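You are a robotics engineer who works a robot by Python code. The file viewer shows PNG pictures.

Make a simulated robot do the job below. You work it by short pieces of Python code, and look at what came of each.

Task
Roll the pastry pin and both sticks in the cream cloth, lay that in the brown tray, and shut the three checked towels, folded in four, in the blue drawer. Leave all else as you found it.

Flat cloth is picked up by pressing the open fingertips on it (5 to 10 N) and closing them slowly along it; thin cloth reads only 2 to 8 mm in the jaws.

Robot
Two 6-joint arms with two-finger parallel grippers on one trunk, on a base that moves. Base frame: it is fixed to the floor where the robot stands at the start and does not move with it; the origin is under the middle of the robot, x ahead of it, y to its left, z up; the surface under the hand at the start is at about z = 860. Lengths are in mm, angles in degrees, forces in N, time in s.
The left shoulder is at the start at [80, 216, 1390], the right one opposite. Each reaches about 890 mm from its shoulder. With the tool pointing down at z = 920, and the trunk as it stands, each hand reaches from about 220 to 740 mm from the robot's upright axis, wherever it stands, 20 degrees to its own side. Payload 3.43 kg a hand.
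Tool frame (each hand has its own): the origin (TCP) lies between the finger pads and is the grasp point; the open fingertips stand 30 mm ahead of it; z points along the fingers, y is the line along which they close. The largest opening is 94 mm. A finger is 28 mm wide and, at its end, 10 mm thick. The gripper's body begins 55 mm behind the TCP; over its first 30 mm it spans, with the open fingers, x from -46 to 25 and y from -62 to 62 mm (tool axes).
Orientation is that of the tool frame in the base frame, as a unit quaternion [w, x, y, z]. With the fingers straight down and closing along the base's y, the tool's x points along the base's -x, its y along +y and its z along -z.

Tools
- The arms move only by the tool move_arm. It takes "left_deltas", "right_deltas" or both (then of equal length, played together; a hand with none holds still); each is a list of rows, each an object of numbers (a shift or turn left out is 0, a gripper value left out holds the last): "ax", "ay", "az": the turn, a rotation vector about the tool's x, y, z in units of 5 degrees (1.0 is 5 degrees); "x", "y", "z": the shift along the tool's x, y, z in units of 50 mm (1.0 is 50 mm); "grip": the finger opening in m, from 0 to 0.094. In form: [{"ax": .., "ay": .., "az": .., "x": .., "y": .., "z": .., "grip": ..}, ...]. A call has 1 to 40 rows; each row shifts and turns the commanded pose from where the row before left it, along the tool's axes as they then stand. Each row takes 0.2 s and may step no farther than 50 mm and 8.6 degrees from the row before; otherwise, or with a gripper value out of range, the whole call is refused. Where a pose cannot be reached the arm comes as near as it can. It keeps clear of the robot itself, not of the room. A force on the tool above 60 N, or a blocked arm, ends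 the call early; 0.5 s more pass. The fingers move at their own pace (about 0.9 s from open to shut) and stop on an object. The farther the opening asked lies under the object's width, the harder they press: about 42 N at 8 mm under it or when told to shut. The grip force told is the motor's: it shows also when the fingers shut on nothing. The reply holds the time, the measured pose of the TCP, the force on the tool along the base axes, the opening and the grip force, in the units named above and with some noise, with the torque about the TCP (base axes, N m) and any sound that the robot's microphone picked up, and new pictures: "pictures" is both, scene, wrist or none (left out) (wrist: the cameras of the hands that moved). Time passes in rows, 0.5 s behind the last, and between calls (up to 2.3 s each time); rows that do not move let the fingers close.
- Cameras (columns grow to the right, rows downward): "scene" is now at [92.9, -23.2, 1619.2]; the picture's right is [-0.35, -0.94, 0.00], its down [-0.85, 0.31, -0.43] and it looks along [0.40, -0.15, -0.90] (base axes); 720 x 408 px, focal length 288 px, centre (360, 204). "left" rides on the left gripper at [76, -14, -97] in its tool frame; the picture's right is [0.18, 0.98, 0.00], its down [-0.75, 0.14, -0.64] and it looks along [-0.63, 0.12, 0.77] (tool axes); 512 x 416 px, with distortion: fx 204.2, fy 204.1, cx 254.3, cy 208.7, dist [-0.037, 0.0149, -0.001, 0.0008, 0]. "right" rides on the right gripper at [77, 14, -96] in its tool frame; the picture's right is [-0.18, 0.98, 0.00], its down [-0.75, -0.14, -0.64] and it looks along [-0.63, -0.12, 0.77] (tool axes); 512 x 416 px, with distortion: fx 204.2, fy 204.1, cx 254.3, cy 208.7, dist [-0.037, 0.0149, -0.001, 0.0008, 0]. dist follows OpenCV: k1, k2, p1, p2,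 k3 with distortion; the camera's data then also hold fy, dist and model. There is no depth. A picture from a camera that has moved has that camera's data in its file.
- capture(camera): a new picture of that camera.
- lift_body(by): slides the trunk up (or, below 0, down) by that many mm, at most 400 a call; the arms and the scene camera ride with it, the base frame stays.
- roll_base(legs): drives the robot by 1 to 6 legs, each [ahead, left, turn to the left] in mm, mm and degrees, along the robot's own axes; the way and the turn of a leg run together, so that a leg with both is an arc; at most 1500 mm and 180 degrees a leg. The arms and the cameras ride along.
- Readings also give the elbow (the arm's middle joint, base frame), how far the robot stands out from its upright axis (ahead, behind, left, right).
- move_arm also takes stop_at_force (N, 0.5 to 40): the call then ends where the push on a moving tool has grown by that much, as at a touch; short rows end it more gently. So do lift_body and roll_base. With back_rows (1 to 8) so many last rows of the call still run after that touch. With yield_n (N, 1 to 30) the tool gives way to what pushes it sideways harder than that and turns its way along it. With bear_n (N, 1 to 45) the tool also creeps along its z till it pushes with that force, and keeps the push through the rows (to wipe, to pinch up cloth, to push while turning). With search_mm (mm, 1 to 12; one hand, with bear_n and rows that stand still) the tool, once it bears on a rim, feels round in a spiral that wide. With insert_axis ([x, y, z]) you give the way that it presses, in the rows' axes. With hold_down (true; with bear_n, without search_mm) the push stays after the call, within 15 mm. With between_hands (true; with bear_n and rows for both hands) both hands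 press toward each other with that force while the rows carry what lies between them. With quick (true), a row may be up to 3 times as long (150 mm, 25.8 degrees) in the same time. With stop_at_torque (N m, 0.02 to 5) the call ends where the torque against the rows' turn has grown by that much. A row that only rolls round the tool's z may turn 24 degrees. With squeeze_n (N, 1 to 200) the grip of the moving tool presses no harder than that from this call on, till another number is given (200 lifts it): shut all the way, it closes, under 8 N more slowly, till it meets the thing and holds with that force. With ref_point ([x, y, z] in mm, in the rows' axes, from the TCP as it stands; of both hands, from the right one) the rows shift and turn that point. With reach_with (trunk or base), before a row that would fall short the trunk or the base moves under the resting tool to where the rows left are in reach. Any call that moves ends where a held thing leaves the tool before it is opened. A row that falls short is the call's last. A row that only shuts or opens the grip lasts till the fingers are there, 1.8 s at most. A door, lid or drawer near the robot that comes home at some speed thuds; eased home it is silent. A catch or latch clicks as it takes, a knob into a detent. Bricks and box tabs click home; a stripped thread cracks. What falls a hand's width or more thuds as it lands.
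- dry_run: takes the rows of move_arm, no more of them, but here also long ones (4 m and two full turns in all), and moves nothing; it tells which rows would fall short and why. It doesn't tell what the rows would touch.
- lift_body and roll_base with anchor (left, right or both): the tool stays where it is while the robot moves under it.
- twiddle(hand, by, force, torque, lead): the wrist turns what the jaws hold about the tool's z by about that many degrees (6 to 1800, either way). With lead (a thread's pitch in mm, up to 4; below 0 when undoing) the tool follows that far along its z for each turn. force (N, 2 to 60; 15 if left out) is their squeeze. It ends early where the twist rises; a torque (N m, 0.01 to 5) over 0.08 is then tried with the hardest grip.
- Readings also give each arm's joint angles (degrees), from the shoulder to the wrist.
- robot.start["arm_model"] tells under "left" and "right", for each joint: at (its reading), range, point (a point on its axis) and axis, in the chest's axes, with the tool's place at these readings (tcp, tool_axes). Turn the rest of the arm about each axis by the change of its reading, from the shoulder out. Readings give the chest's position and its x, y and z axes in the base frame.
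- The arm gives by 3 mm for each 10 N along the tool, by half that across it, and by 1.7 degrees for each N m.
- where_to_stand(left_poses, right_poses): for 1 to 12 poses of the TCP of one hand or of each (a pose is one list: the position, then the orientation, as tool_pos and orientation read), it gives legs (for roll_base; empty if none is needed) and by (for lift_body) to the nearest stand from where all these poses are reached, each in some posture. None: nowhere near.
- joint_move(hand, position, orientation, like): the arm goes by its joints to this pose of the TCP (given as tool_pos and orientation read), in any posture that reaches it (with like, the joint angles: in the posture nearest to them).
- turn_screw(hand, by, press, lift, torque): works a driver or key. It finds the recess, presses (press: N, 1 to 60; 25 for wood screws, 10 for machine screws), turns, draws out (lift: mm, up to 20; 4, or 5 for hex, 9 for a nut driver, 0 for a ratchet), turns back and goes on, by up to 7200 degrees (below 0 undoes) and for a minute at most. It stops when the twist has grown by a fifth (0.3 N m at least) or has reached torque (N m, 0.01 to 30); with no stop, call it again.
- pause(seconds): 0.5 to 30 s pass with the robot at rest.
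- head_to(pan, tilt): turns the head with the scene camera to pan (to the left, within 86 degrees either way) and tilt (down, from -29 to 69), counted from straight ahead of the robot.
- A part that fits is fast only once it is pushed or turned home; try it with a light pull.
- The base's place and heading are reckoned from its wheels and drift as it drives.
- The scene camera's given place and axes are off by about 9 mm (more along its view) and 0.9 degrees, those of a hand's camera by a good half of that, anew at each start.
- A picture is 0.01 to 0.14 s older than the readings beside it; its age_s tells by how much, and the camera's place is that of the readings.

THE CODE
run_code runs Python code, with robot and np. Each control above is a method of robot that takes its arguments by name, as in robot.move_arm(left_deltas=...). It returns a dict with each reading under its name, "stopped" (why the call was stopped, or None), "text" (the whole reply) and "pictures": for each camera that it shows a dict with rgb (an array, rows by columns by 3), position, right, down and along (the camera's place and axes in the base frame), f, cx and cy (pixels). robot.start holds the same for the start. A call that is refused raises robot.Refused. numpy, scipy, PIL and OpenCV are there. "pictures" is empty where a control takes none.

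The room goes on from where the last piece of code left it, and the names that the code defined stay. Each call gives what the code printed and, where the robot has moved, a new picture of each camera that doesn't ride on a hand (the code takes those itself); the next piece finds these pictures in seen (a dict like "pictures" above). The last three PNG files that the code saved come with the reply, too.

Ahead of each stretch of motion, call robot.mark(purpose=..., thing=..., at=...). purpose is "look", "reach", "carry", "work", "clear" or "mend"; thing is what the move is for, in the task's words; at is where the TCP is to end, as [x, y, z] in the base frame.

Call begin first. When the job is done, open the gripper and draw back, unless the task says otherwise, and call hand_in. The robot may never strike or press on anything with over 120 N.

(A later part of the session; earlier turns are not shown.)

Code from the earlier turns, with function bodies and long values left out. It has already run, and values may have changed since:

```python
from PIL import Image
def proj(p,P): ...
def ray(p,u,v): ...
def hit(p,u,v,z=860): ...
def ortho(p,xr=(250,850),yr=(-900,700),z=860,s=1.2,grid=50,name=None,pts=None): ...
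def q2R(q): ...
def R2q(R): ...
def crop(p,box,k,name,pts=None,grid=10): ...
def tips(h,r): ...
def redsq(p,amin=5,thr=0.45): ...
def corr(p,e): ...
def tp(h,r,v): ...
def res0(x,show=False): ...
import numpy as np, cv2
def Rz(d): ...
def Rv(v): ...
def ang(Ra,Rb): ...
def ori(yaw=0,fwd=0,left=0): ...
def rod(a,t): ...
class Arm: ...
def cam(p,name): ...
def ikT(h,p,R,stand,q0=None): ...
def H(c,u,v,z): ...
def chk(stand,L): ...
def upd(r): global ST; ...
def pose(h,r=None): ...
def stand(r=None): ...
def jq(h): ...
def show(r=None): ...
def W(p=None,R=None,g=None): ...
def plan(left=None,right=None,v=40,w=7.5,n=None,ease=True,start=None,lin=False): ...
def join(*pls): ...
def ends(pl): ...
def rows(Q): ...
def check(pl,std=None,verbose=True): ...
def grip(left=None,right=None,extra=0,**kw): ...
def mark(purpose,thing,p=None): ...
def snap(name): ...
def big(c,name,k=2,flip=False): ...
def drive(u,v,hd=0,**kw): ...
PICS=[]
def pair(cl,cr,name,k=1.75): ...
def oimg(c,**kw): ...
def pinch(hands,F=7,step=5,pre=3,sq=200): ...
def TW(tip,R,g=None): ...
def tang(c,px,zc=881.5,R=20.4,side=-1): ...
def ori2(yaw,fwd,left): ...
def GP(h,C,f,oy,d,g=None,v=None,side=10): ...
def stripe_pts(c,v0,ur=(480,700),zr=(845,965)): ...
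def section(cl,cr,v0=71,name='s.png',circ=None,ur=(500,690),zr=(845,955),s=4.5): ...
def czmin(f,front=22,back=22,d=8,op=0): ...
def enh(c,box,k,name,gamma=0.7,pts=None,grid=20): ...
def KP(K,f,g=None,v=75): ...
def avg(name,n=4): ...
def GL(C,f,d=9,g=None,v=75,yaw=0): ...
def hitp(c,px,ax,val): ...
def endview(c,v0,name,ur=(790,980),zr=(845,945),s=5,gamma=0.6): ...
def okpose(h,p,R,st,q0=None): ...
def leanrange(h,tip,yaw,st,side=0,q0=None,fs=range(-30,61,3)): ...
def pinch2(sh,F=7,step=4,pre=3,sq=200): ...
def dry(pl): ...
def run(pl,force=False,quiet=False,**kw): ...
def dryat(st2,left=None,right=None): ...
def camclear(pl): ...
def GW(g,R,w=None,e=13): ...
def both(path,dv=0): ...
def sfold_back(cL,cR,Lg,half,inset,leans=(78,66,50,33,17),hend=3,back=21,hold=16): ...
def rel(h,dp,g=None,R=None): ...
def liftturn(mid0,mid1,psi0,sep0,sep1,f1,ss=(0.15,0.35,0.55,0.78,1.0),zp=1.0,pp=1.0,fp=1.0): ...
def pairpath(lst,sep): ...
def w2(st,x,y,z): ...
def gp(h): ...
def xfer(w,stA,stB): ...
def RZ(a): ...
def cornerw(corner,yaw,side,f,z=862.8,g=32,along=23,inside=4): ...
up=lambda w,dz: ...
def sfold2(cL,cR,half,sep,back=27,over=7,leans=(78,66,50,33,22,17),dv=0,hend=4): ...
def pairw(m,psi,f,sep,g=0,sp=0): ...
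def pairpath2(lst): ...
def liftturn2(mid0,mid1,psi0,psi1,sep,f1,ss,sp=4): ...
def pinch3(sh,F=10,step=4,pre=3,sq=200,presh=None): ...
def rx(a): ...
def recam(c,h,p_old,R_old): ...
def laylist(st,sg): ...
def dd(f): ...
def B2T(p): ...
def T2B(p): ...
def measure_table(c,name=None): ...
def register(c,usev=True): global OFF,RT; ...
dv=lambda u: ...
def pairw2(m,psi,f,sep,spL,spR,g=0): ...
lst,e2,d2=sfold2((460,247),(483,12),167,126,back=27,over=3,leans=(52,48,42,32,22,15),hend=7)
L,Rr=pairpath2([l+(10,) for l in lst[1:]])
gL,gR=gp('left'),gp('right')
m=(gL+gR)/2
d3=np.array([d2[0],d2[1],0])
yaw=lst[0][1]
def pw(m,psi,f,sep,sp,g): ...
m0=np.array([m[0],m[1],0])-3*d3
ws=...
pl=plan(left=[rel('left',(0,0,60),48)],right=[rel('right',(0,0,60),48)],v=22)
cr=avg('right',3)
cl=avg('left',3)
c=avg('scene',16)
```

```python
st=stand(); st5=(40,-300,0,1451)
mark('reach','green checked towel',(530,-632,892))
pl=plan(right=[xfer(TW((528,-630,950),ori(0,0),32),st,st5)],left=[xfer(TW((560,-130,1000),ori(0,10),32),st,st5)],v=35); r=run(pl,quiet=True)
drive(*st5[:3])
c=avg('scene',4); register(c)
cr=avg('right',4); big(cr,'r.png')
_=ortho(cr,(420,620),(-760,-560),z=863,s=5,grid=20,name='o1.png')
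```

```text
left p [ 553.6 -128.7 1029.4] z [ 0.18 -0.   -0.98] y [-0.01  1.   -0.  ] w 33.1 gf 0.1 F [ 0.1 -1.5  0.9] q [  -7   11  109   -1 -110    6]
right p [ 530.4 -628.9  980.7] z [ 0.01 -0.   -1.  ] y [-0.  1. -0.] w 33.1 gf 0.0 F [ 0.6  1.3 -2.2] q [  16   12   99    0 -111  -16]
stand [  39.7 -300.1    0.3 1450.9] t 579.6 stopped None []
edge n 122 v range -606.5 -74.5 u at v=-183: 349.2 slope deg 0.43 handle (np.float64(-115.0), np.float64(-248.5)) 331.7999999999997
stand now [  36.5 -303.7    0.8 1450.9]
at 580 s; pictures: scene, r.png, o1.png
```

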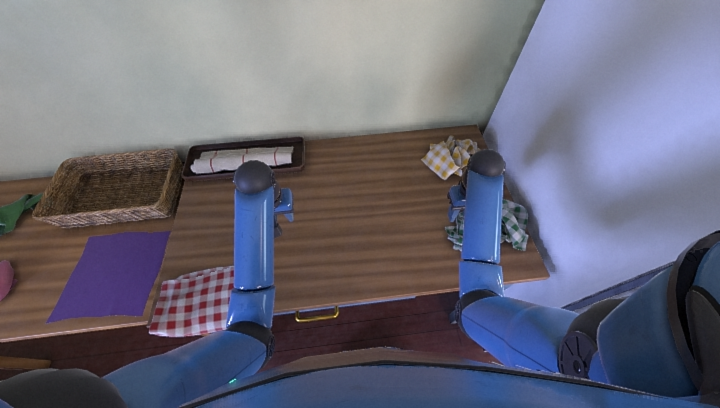

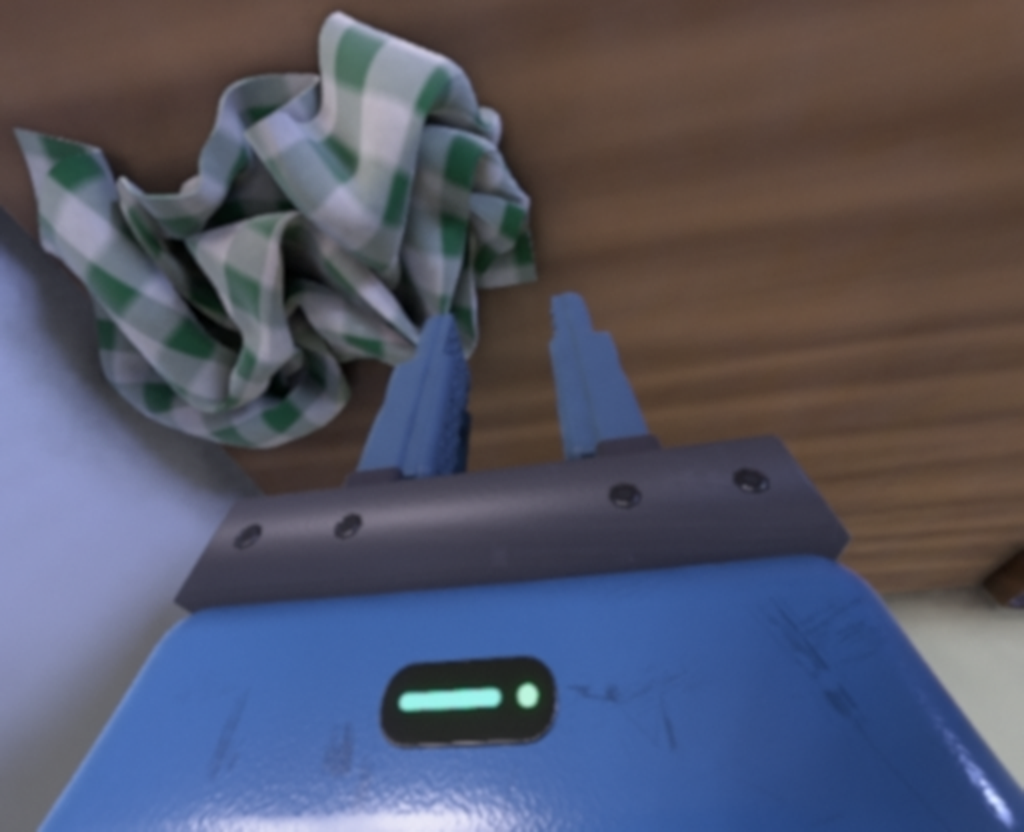

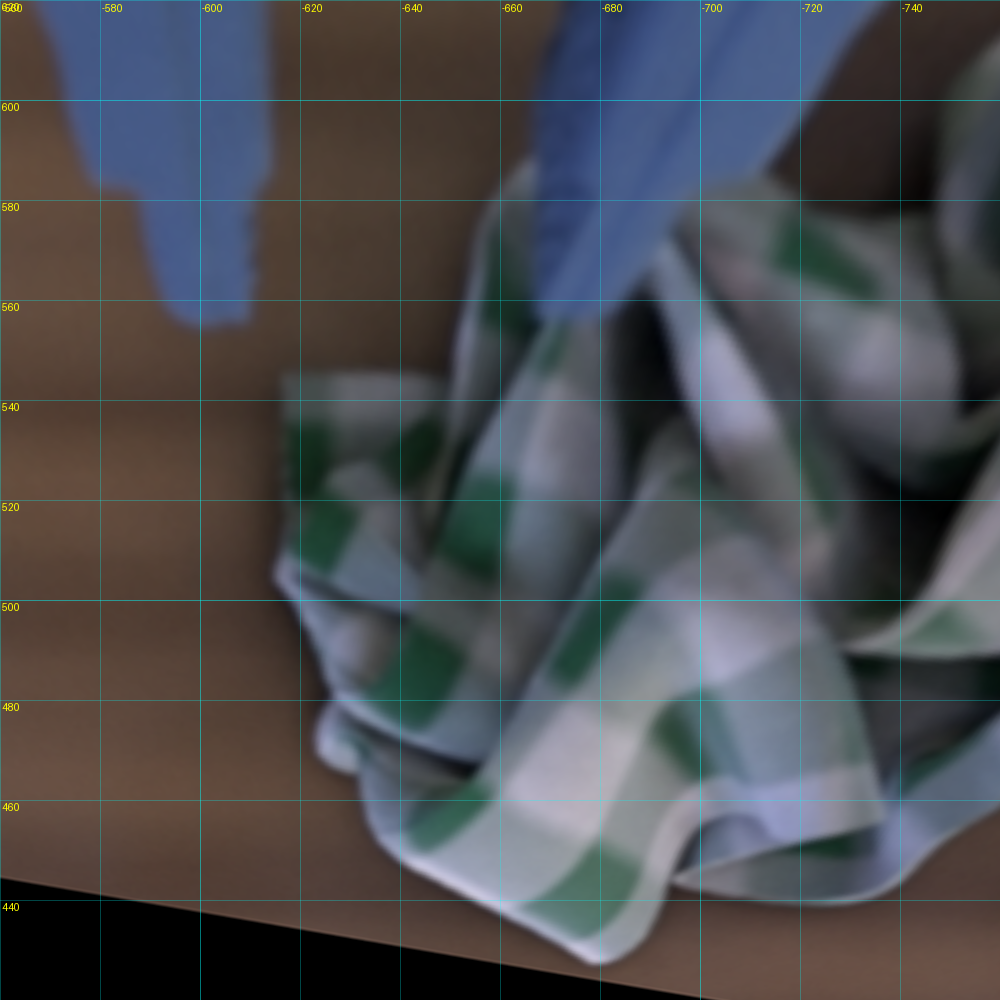

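```python
c=avg('scene',20); cr=avg('right',6)
enh(c,(470,190,550,270),12,'e1.png',gamma=0.8,grid=10)
enh(cr,(0,0,280,230),4,'e2.png',gamma=0.7)
def tri(*obs):
    A=np.zeros((3,3)); b=np.zeros(3)
    for cc,px in obs:
        d=ray(cc,*px); d=d/np.linalg.norm(d); M=np.eye(3)-np.outer(d,d); A+=M; b+=M@cc['position']
    p=np.linalg.solve(A,b)
    return p.round(1),[round(float(np.linalg.norm(np.cross(ray(cc,*px)/np.linalg.norm(ray(cc,*px)),p-cc['position']))),1) for cc,px in obs]
def epi(c1,px,c2,zs=(862,880,900,920,940)):
    P=np.array([hit(c1,*px,z=z) for z in zs]); return P.round(0),proj(c2,P).round(1)
print(epi(cr,(7,64),c)); print(epi(cr,(51,74),c)); print(epi(cr,(21,124),c))
```

```text
(array([[ 438., -837.,  862.],
       [ 440., -819.,  880.],
       [ 442., -798.,  900.],
       [ 443., -778.,  920.],
       [ 445., -758.,  940.]]), array([[524.8, 250.3],
       [521.6, 248.1],
       [517.8, 245.5],
       [514. , 242.8],
       [509.9, 240. ]]))
(array([[ 450., -805.,  862.],
       [ 451., -789.,  880.],
       [ 452., -772.,  900.],
       [ 452., -755.,  920.],
       [ 453., -737.,  940.]]), array([[513.2, 247.8],
       [510.7, 245.7],
       [507.9, 243.3],
       [505. , 240.9],
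       [501.9, 238.3]]))
(array([[ 484., -873.,  862.],
       [ 482., -852.,  880.],
       [ 479., -828.,  900.],
       [ 477., -805.,  920.],
       [ 474., -781.,  940.]]), array([[529.9, 235.8],
       [526.5, 234.6],
       [522.4, 233.1],
       [518.2, 231.6],
       [513.8, 230.1]]))
at 580 s; pictures: e1.png, e2.png
```

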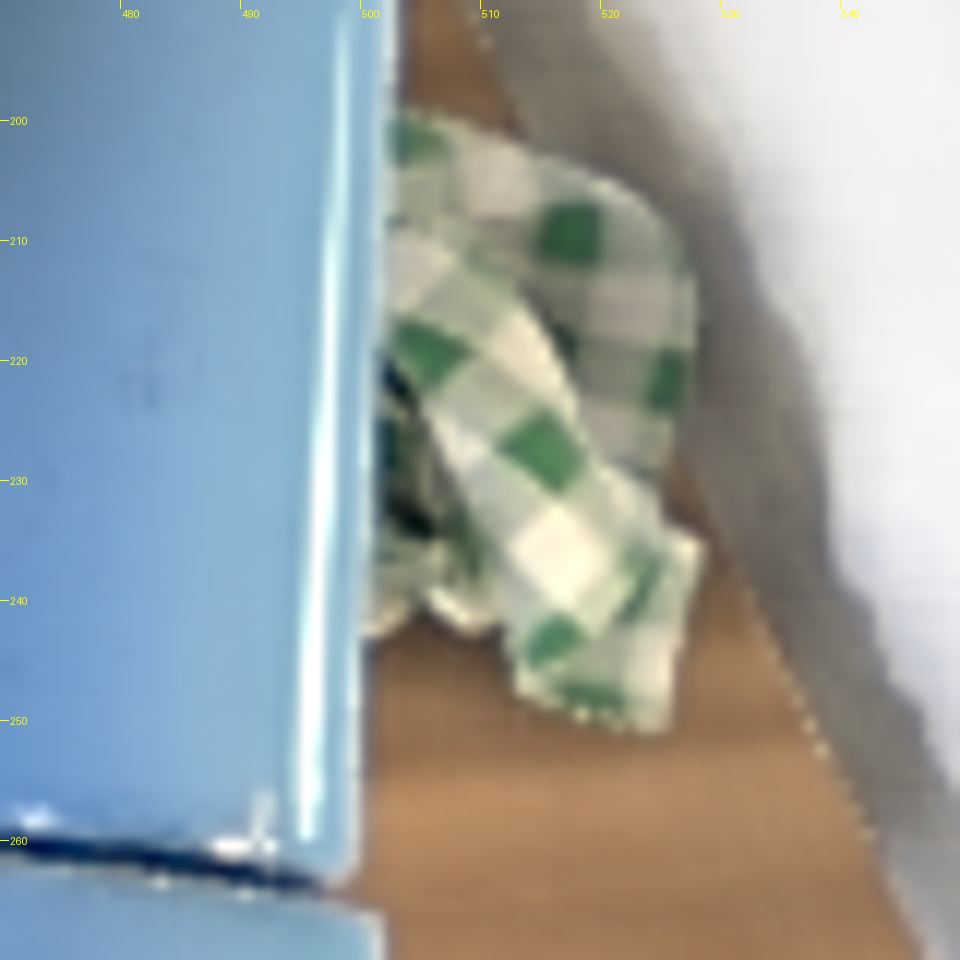

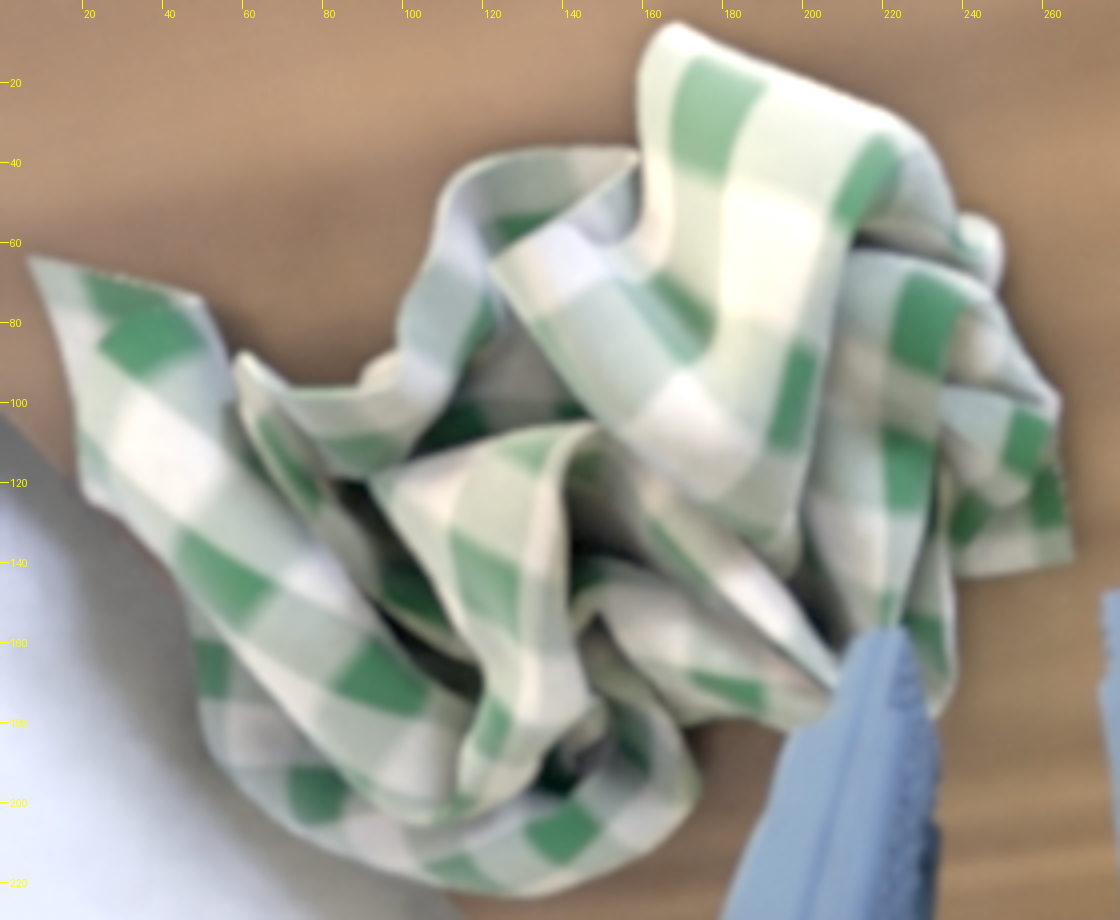

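```python
mark('reach','green checked towel',(457,-820,892))
Rp=RZ(-95)@ori(0,22)
wh=GW((458,-815,935),Rp,30)
pl=plan(right=[TW((495,-720,965),RZ(-50)@ori(0,12),30),wh],v=25); r=run(pl); 
cr=avg('right',4); big(cr,'r.png')
_=ortho(cr,(390,550),(-900,-740),z=862,s=5,grid=20,name='o1.png')
```

```text
check right rows 15 err 0.2@15 min [  16.    6.   98.  -20. -111.  -16.] max [ 33.  12. 108.   0. -96.  58.] dq 6 elbow zmin 1095 lowest 935.0
left p [ 549.8 -131.6 1029.5] z [ 0.18  0.   -0.98] y [-0.02  1.   -0.  ] w 33.1 gf 0.1 F [-0.8 -1.9  0.6] q [  -7   11  109   -1 -110    6]
right p [ 459.  -818.9  965.9] z [-0.03 -0.37 -0.93] y [ 1.   -0.09 -0.  ] w 30.0 gf 0.1 F [ 1.3  2.3 -1. ] q [ 33   9  98 -19 -96  58]
stand [  37.6 -308.     0.8 1450.9] t 582.9 stopped None ["right joints allow a turn about the tool's z of: [110.0, -230.0]"]
at 583 s; pictures: scene, r.png, o1.png
```

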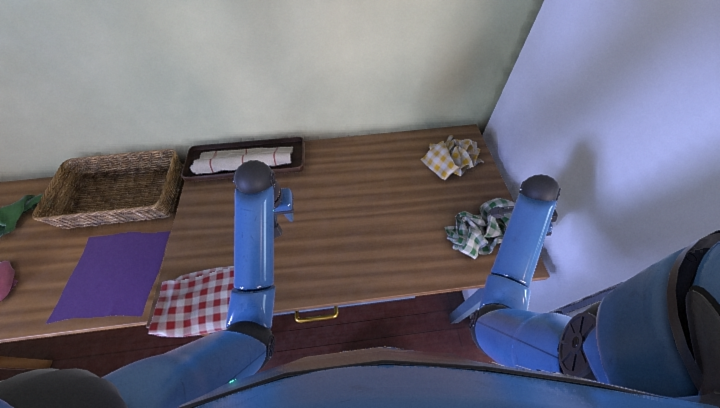

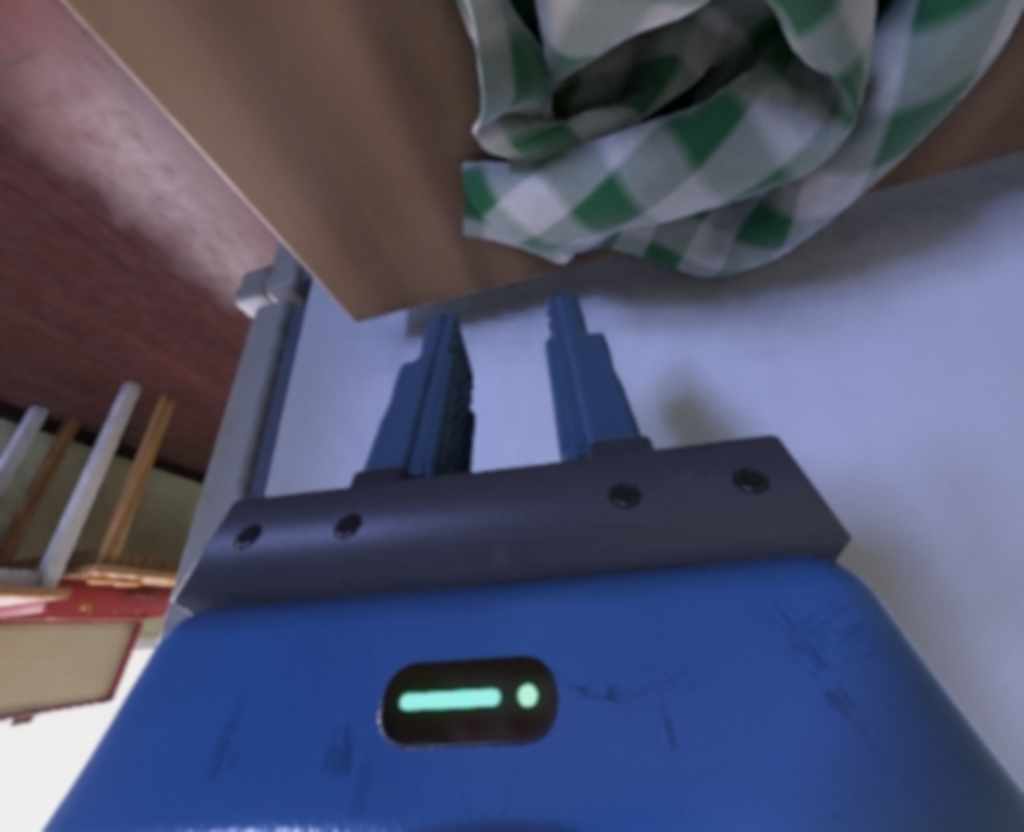

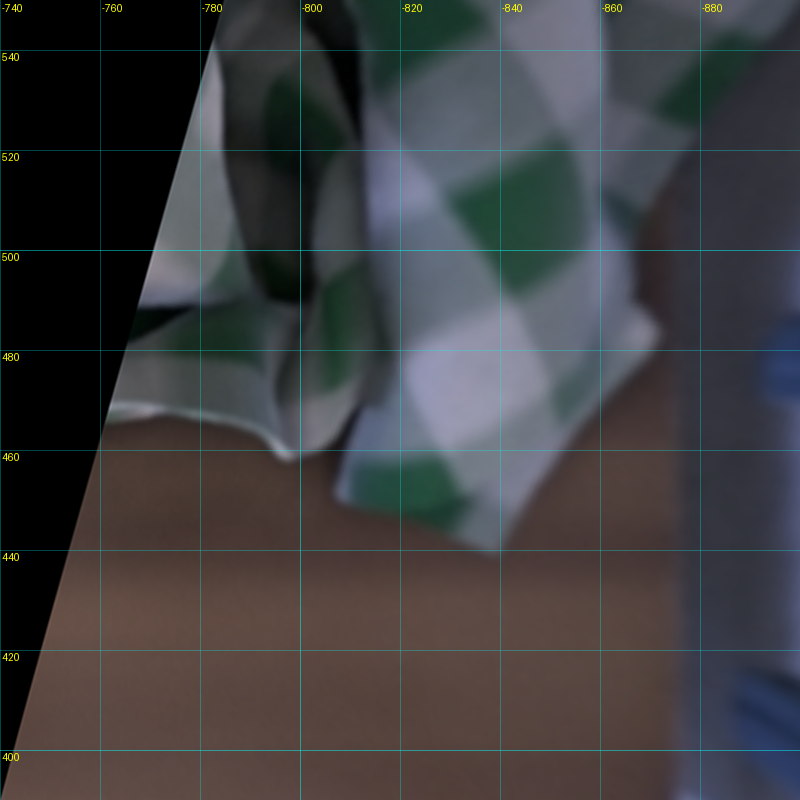

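```python
Rp=RZ(-100)@ori(0,20)
pl=plan(right=[GW((464,-821,885),Rp,30),GW((464,-822,863.5),Rp,30)],v=14); r=run(pl,quiet=True); show()
cr=avg('right',2); _=ortho(cr,(400,540),(-880,-760),z=862,s=5,grid=20,name='o1.png')
r=pinch3({'right':(6,-1,0)},F=8)
cr=avg('right',3); big(cr,'r.png')
```

```text
left p [ 549.7 -131.4 1029.6] z [ 0.18  0.   -0.98] y [-0.02  1.   -0.  ] w 33.1 gf 0.1 F [-0.8 -2.1  0.6] q [  -7   11  109   -1 -110    6]
right p [ 463.7 -823.5  896.7] z [-0.06 -0.34 -0.94] y [ 0.98 -0.17  0.  ] w 30.0 gf 0.1 F [1.8 2.2 2.7] q [ 34  11  83 -18 -86  67]
stand [  37.5 -307.8    0.8 1450.9] t 584.6 stopped None ["right joints allow a turn about the tool's z of: [100.0, -230.0]"]
left p [ 549.1 -130.5 1029.7] z [ 0.18  0.   -0.98] y [-0.02  1.   -0.  ] w 33.1 gf 0.1 F [-1.  -1.9  0.5] q [  -7   11  109   -1 -110    6]
right p [ 469.  -825.6  896.1] z [-0.06 -0.34 -0.94] y [ 0.99 -0.17 -0.  ] w 1.9 gf 42.1 F [-0.9  1.5  8. ] q [ 34  12  82 -19 -86  67]
stand [  36.5 -306.5    0.8 1450.9] t 588.4 stopped None ["right joints allow a turn about the tool's z of: [100.0, -240.0]"]
at 588 s; pictures: scene, o1.png, r.png
```

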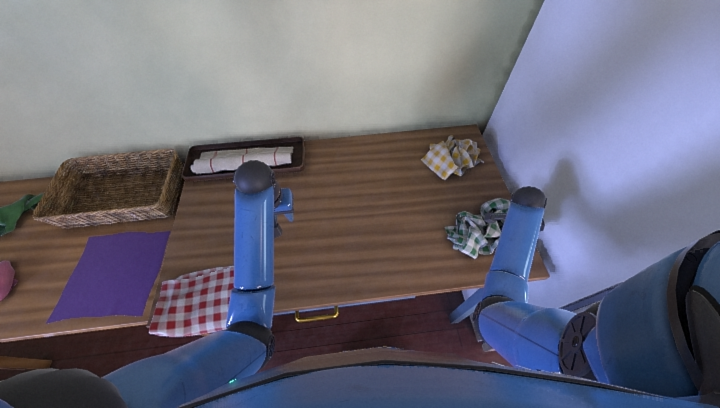

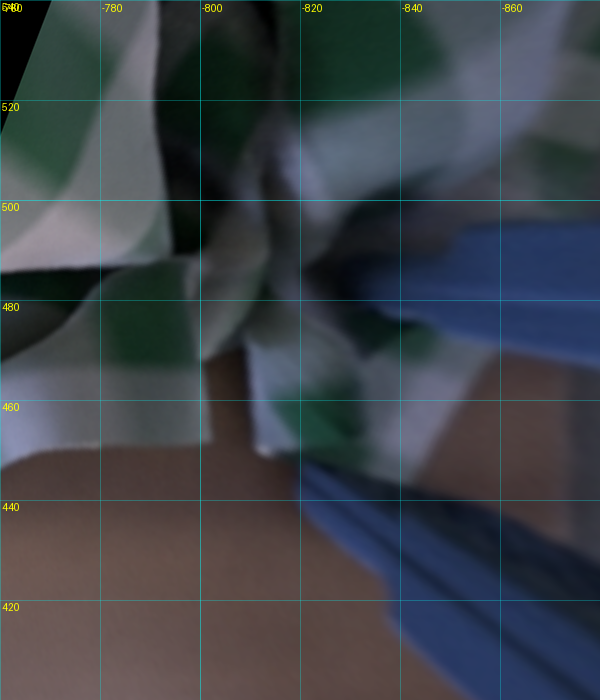

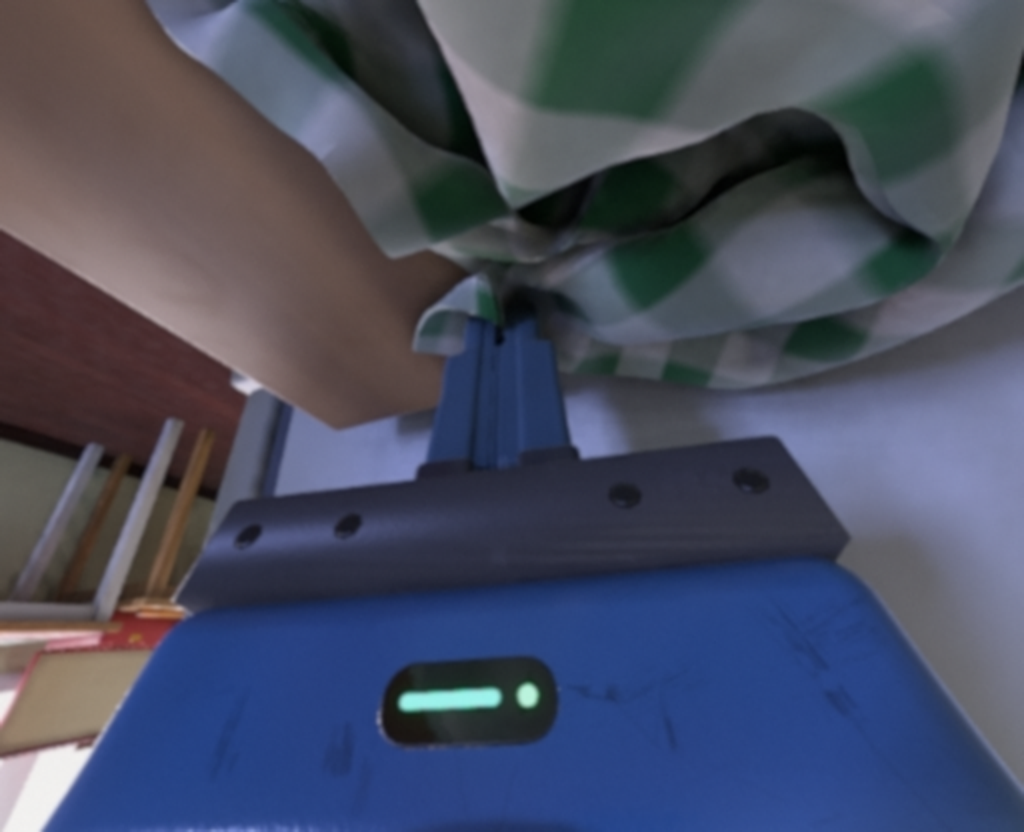

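```python
mark('carry','green checked towel',(670,-400,1500))
pl=plan(right=[GW((475,-805,930),RZ(-95)@ori(0,24),0),GW((520,-730,1080),RZ(-70)@ori(0,42),0),GW((600,-600,1290),RZ(-35)@ori(0,65),0),GW((700,-400,1500),ori(0,88),0)],v=32)
r=run(pl); 
r=upd(robot.pause(seconds=1.0))
c=avg('scene',10); big(c,'s.png'); enh(c,(300,0,460,220),5,'e1.png')
```

```text
check right rows 27 err 0.0@3 min [ -18.    7.   82.  -40. -101.    3.] max [ 34.  44. 138. -19. -83.  67.] dq 6 elbow zmin 1096 lowest 863.4
left p [ 549.8 -131.4 1029.5] z [ 0.18  0.   -0.98] y [-0.02  1.   -0.  ] w 33.1 gf 0.1 F [-0.8 -1.5  0.5] q [  -7   11  109   -1 -110    6]
right p [ 670.3 -401.7 1511.6] z [ 1.   -0.   -0.03] y [0.   1.   0.01] w 1.9 gf 42.0 F [-2.2  0.  -6.8] q [-19  43 127 -20 -83   4]
stand [  37.6 -307.7    0.8 1450.9] t 594.3 stopped None ["right joints allow a turn about the tool's z of: [160.0, -170.0]"]
at 596 s; pictures: scene, s.png, e1.png
```

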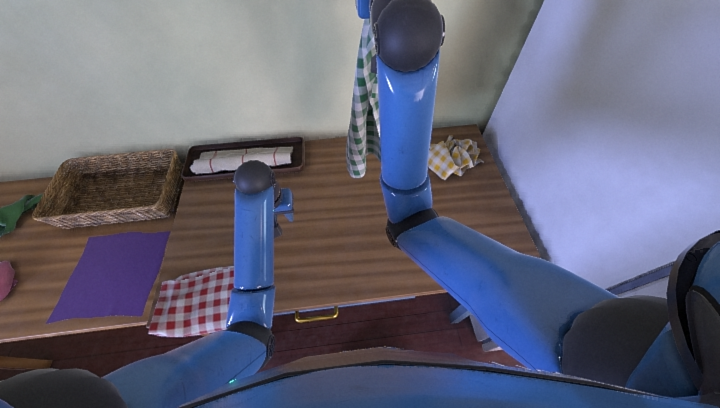

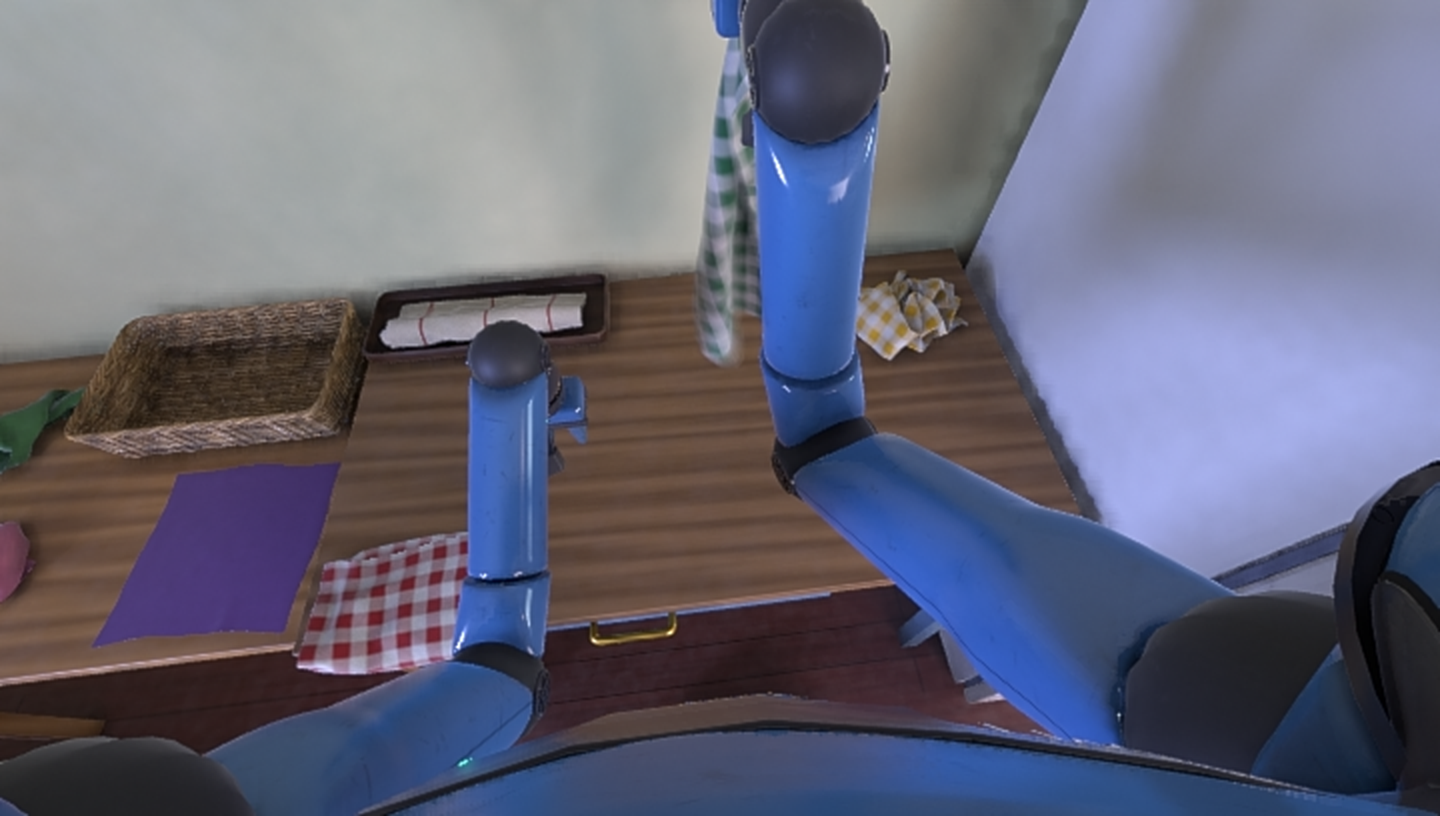

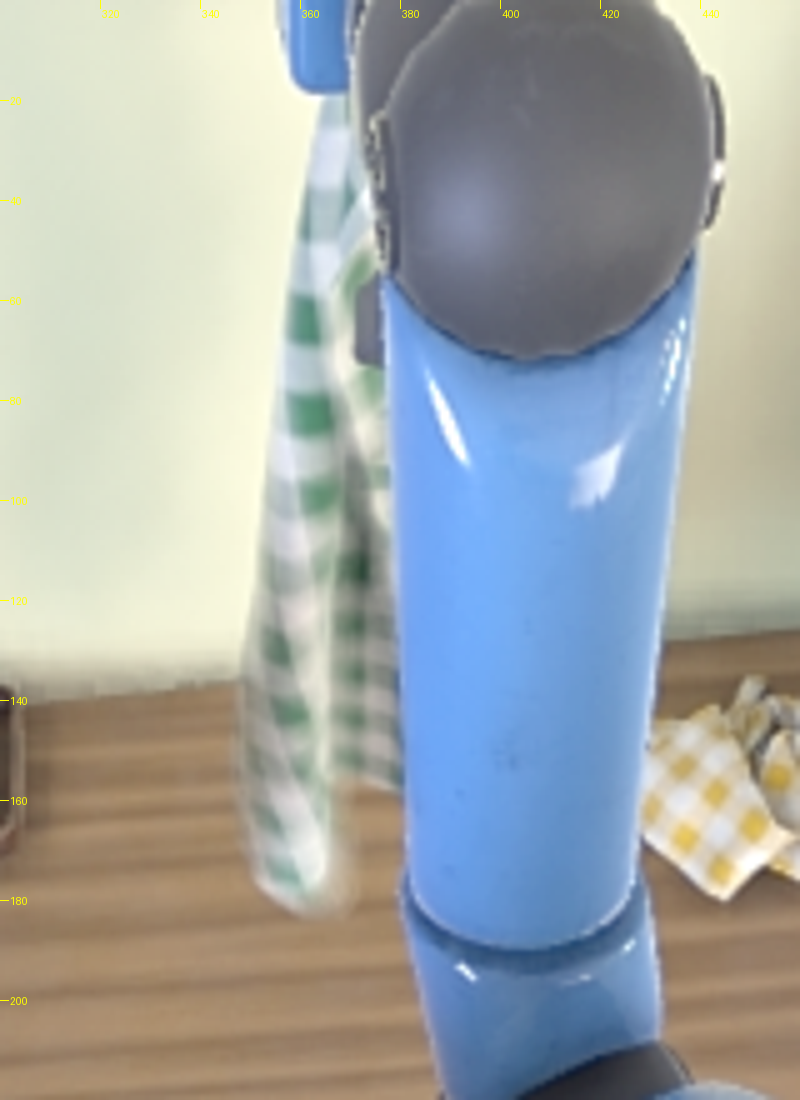

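```python
mark('reach','green checked towel',(590,-245,1225))
pl=plan(left=[W((590,-245,1225),RZ(-52)@ori(0,72),50)],v=30); r=run(pl)
r=upd(robot.pause(seconds=1.5))
cl=avg('left',1); big(cl,'l.png',flip=True)
c=avg('scene',3); enh(c,(280,0,440,220),5,'e1.png')
```

```text
check left rows 13 err 0.0@11 min [  -7.    7.  109.   -1. -110.  -36.] max [ -1.  11. 126.  50. -77.   6.] dq 6 elbow zmin 1096 lowest 997.6
left p [ 590.4 -244.9 1225.2] z [ 0.59 -0.75 -0.31] y [ 0.79  0.62 -0.  ] w 49.0 gf 0.1 F [ 2.4 -0.1 -1.5] q [ -1  10 123  50 -77 -36]
right p [ 670.2 -402.1 1511.2] z [ 1.   -0.01 -0.04] y [0.01 1.   0.01] w 1.9 gf 42.2 F [-2.1 -0.3 -6.8] q [-19  43 127 -20 -83   4]
stand [  37.6 -307.8    0.8 1450.9] t 598.8 stopped None ["left joints allow a turn about the tool's z of: [130.0, -200.0]"]
at 601 s; pictures: scene, l.png, e1.png
```

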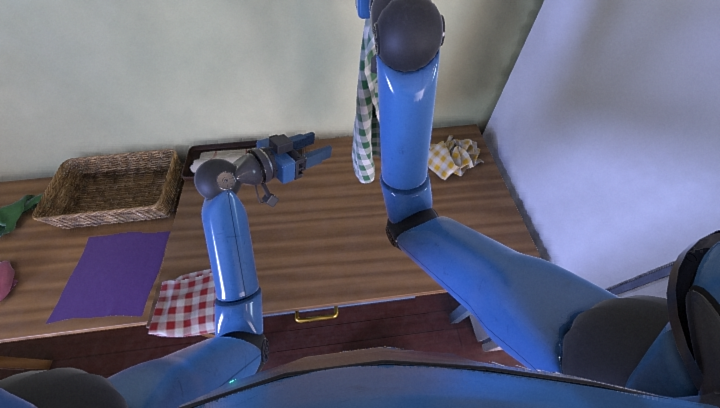

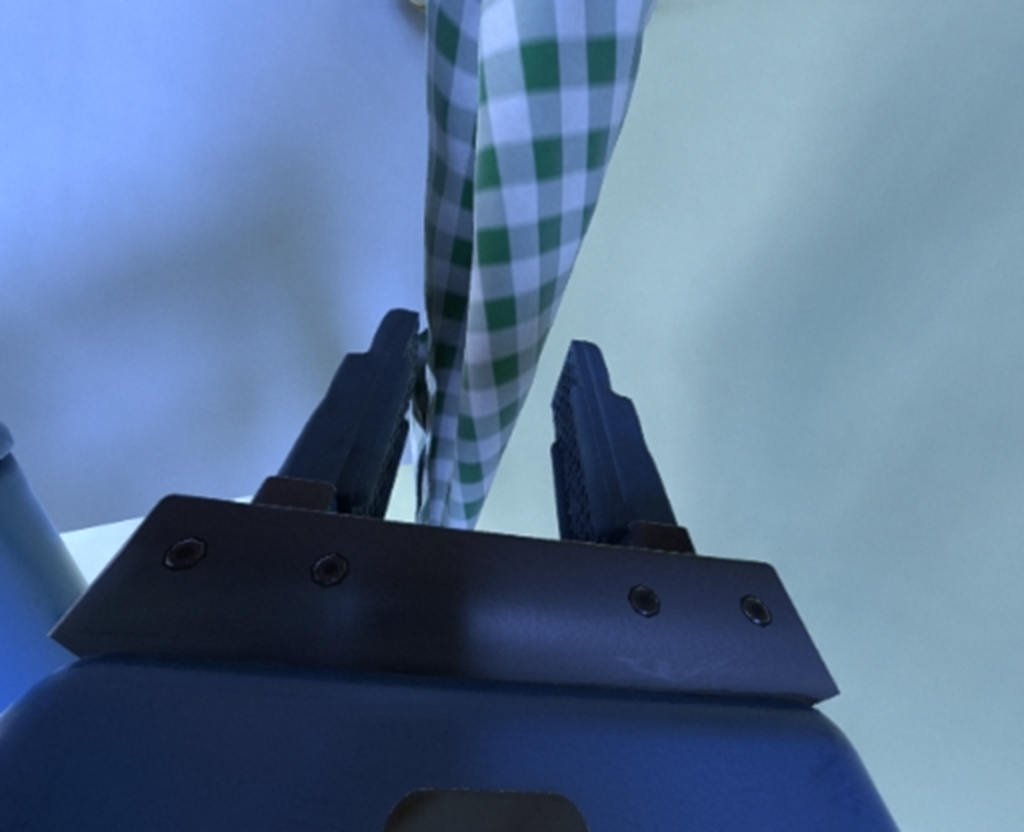

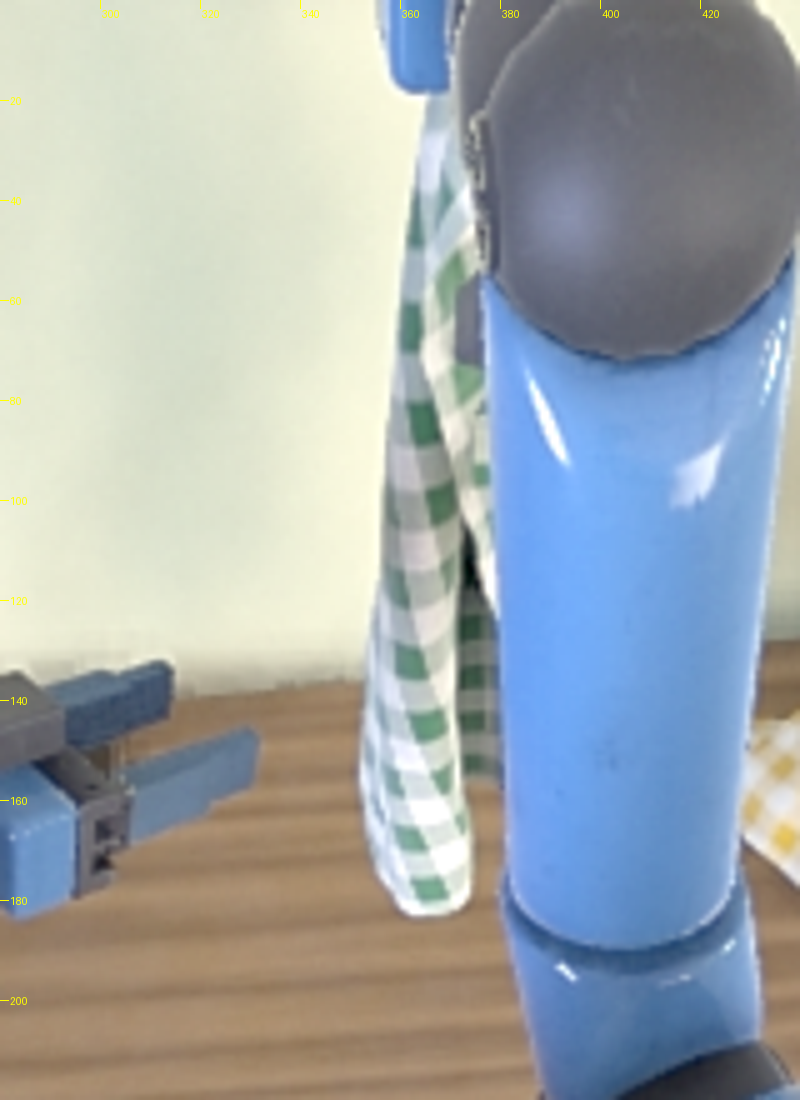

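```python
mark('work','green checked towel',(670,-402,1511))
p,R=pose('right')[:2]
pl=plan(right=[W(p,R@RZ(-80),0),W(p+[0,0,-10],R@RZ(-162),0)],w=8); r=run(pl)
r=upd(robot.pause(seconds=2))
cl=avg('left',1); Image.fromarray(cl['rgb'][::-1,::-1]).resize((1024,832),Image.LANCZOS).save('l.png')
c=avg('scene',3); enh(c,(280,0,440,220),5,'e1.png')
```

```text
check right rows 22 err 0.1@4 min [ -19.   42.  127.  -20.  -83. -158.] max [-19.  43. 127. -20. -82.   4.] dq 8 elbow zmin 1204 lowest 1414.8
left p [ 590.4 -244.8 1225.1] z [ 0.59 -0.75 -0.31] y [ 0.79  0.62 -0.  ] w 49.0 gf 0.1 F [ 2.2  0.2 -1.5] q [ -1  10 123  50 -77 -36]
right p [ 670.3 -402.6 1500.9] z [ 1.    0.   -0.03] y [-0.01 -0.95 -0.31] w 1.9 gf 41.8 F [-2.1 -0.4 -5.3] q [ -18   41  128  -19  -81 -158]
stand [  37.5 -307.8    0.8 1450.9] t 605.6 stopped None ["right joints allow a turn about the tool's z of: [330.0, -10.0]"]
at 608 s; pictures: scene, l.png, e1.png
```

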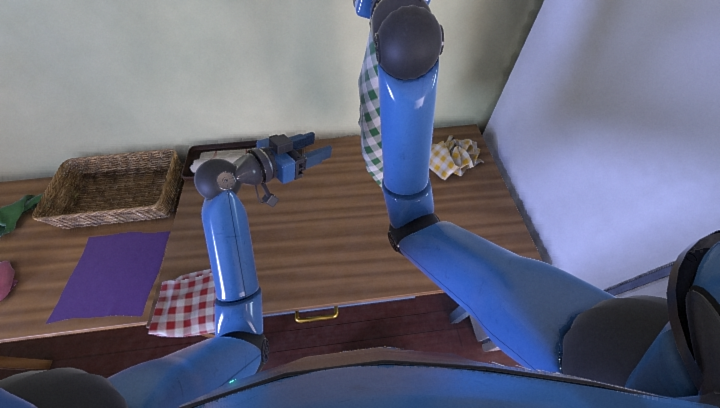

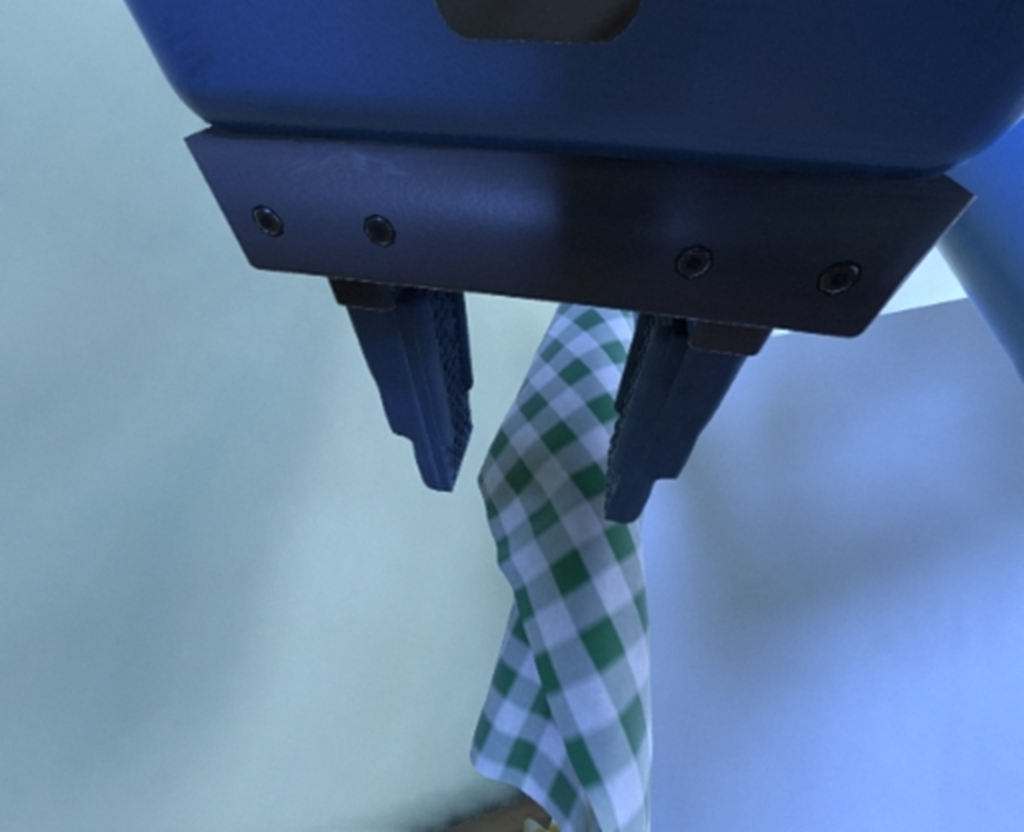

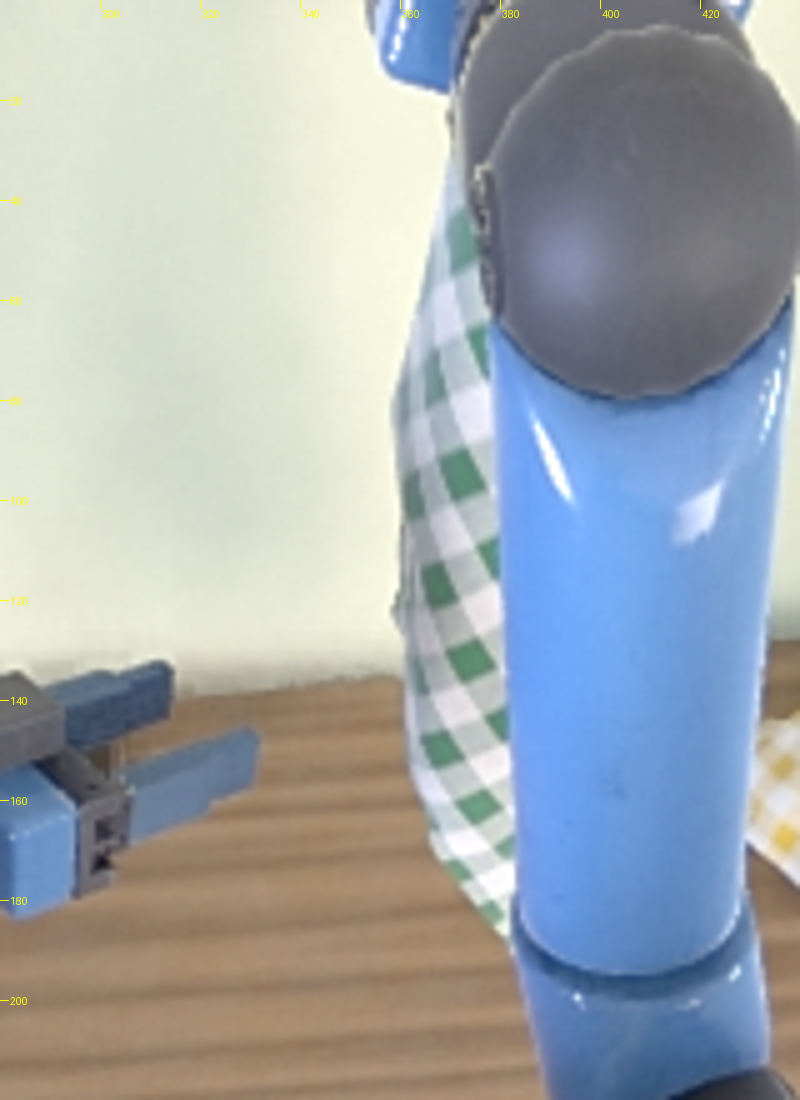

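```python
cl=avg('left',3); c=avg('scene',3)
d=dict(cl); 
enh(cl,(170,0,310,270),5,'e1.png',gamma=0.7)
Image.open('e1.png').rotate(180).save('e1.png')
px=(511-478/2,415-480/2); dd_=ray(cl,*px); dd_/=np.linalg.norm(dd_)
P=np.array([cl['position']+dd_*t for t in (250,280,310,340,370)]); print(P.round(),proj(c,P).round(1))
enh(c,(335,40,405,190),7,'e2.png',pts=proj(c,P),grid=10)
```

```text
[[ 701. -327. 1229.]
 [ 723. -346. 1235.]
 [ 745. -365. 1241.]
 [ 768. -385. 1247.]
 [ 790. -404. 1252.]] [[344.6 109.6]
 [351.8 100.9]
 [358.8  92.5]
 [365.7  84.2]
 [372.4  76.1]]
at 608 s; pictures: e1.png, e2.png
```

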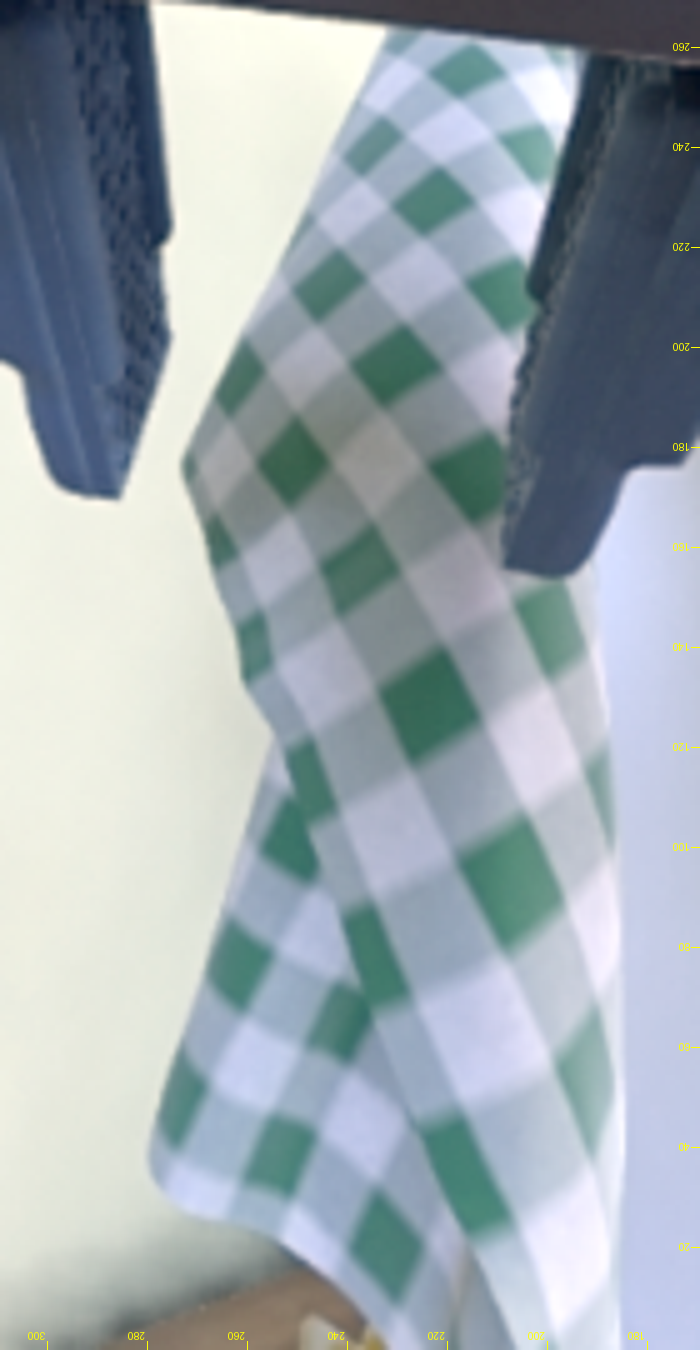

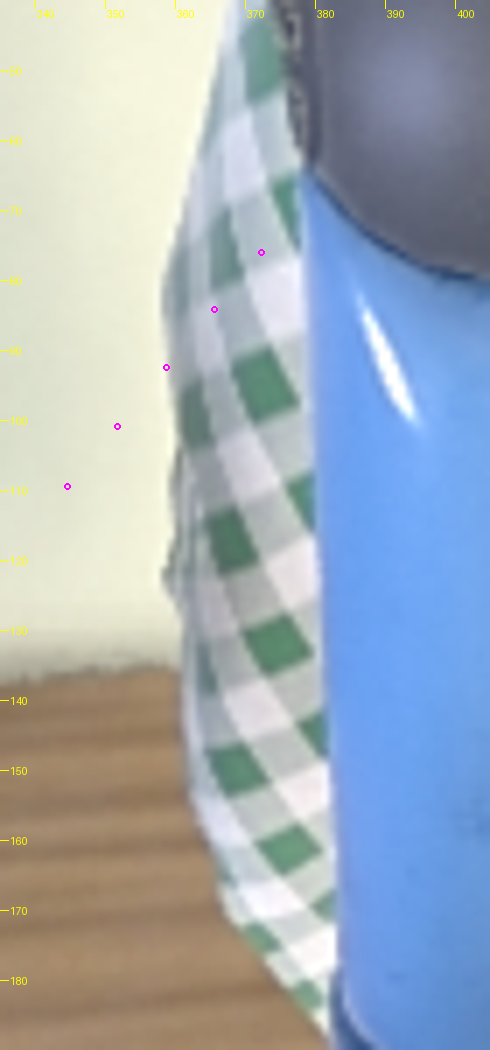

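```python
mark('work','green checked towel',(625,-650,915))
p,R=pose('right')[:2]; Rr0=ori(0,88).T@R
def RR(f): return ori(0,f)@Rr0
pl=plan(left=[W((590,-120,1130),RZ(-25)@ori(0,45),32),TW((590,-80,985),ori(0,15),32)],right=[TW((675,-320,1490),RR(88),0),TW((650,-245,1470),RR(88),0)],v=30)
r=run(pl,quiet=True)
pl=plan(right=[TW((648,-275,1400),RR(86),0),TW((646,-350,1270),RR(80),0),TW((643,-460,1110),RR(72),0),TW((640,-580,965),RR(63),0),TW((640,-655,900),RR(58),0)],v=26)
r=run(pl); 
c=avg('scene',6); _=ortho(c,(400,850),(-750,-100),z=866,s=2,grid=50,name='o.png')
```

```text
Traceback (most recent call last):
  File "code214", line 7, in <module>
    r=run(pl);
  File "code95", line 6, in run
    raise RuntimeError('dry: '+d['text'][:700])
RuntimeError: dry: right hand would fall short: row 24, 25, 26, 27, 28 (row 24: joint 6 at its end (1 is at the shoulder); short by 18.0 mm and 1.0 degrees; another posture of the arm reaches the last pose; with reach_with the robot looks for a place from which the rows are in reach)
at 611 s; pictures: scene
```

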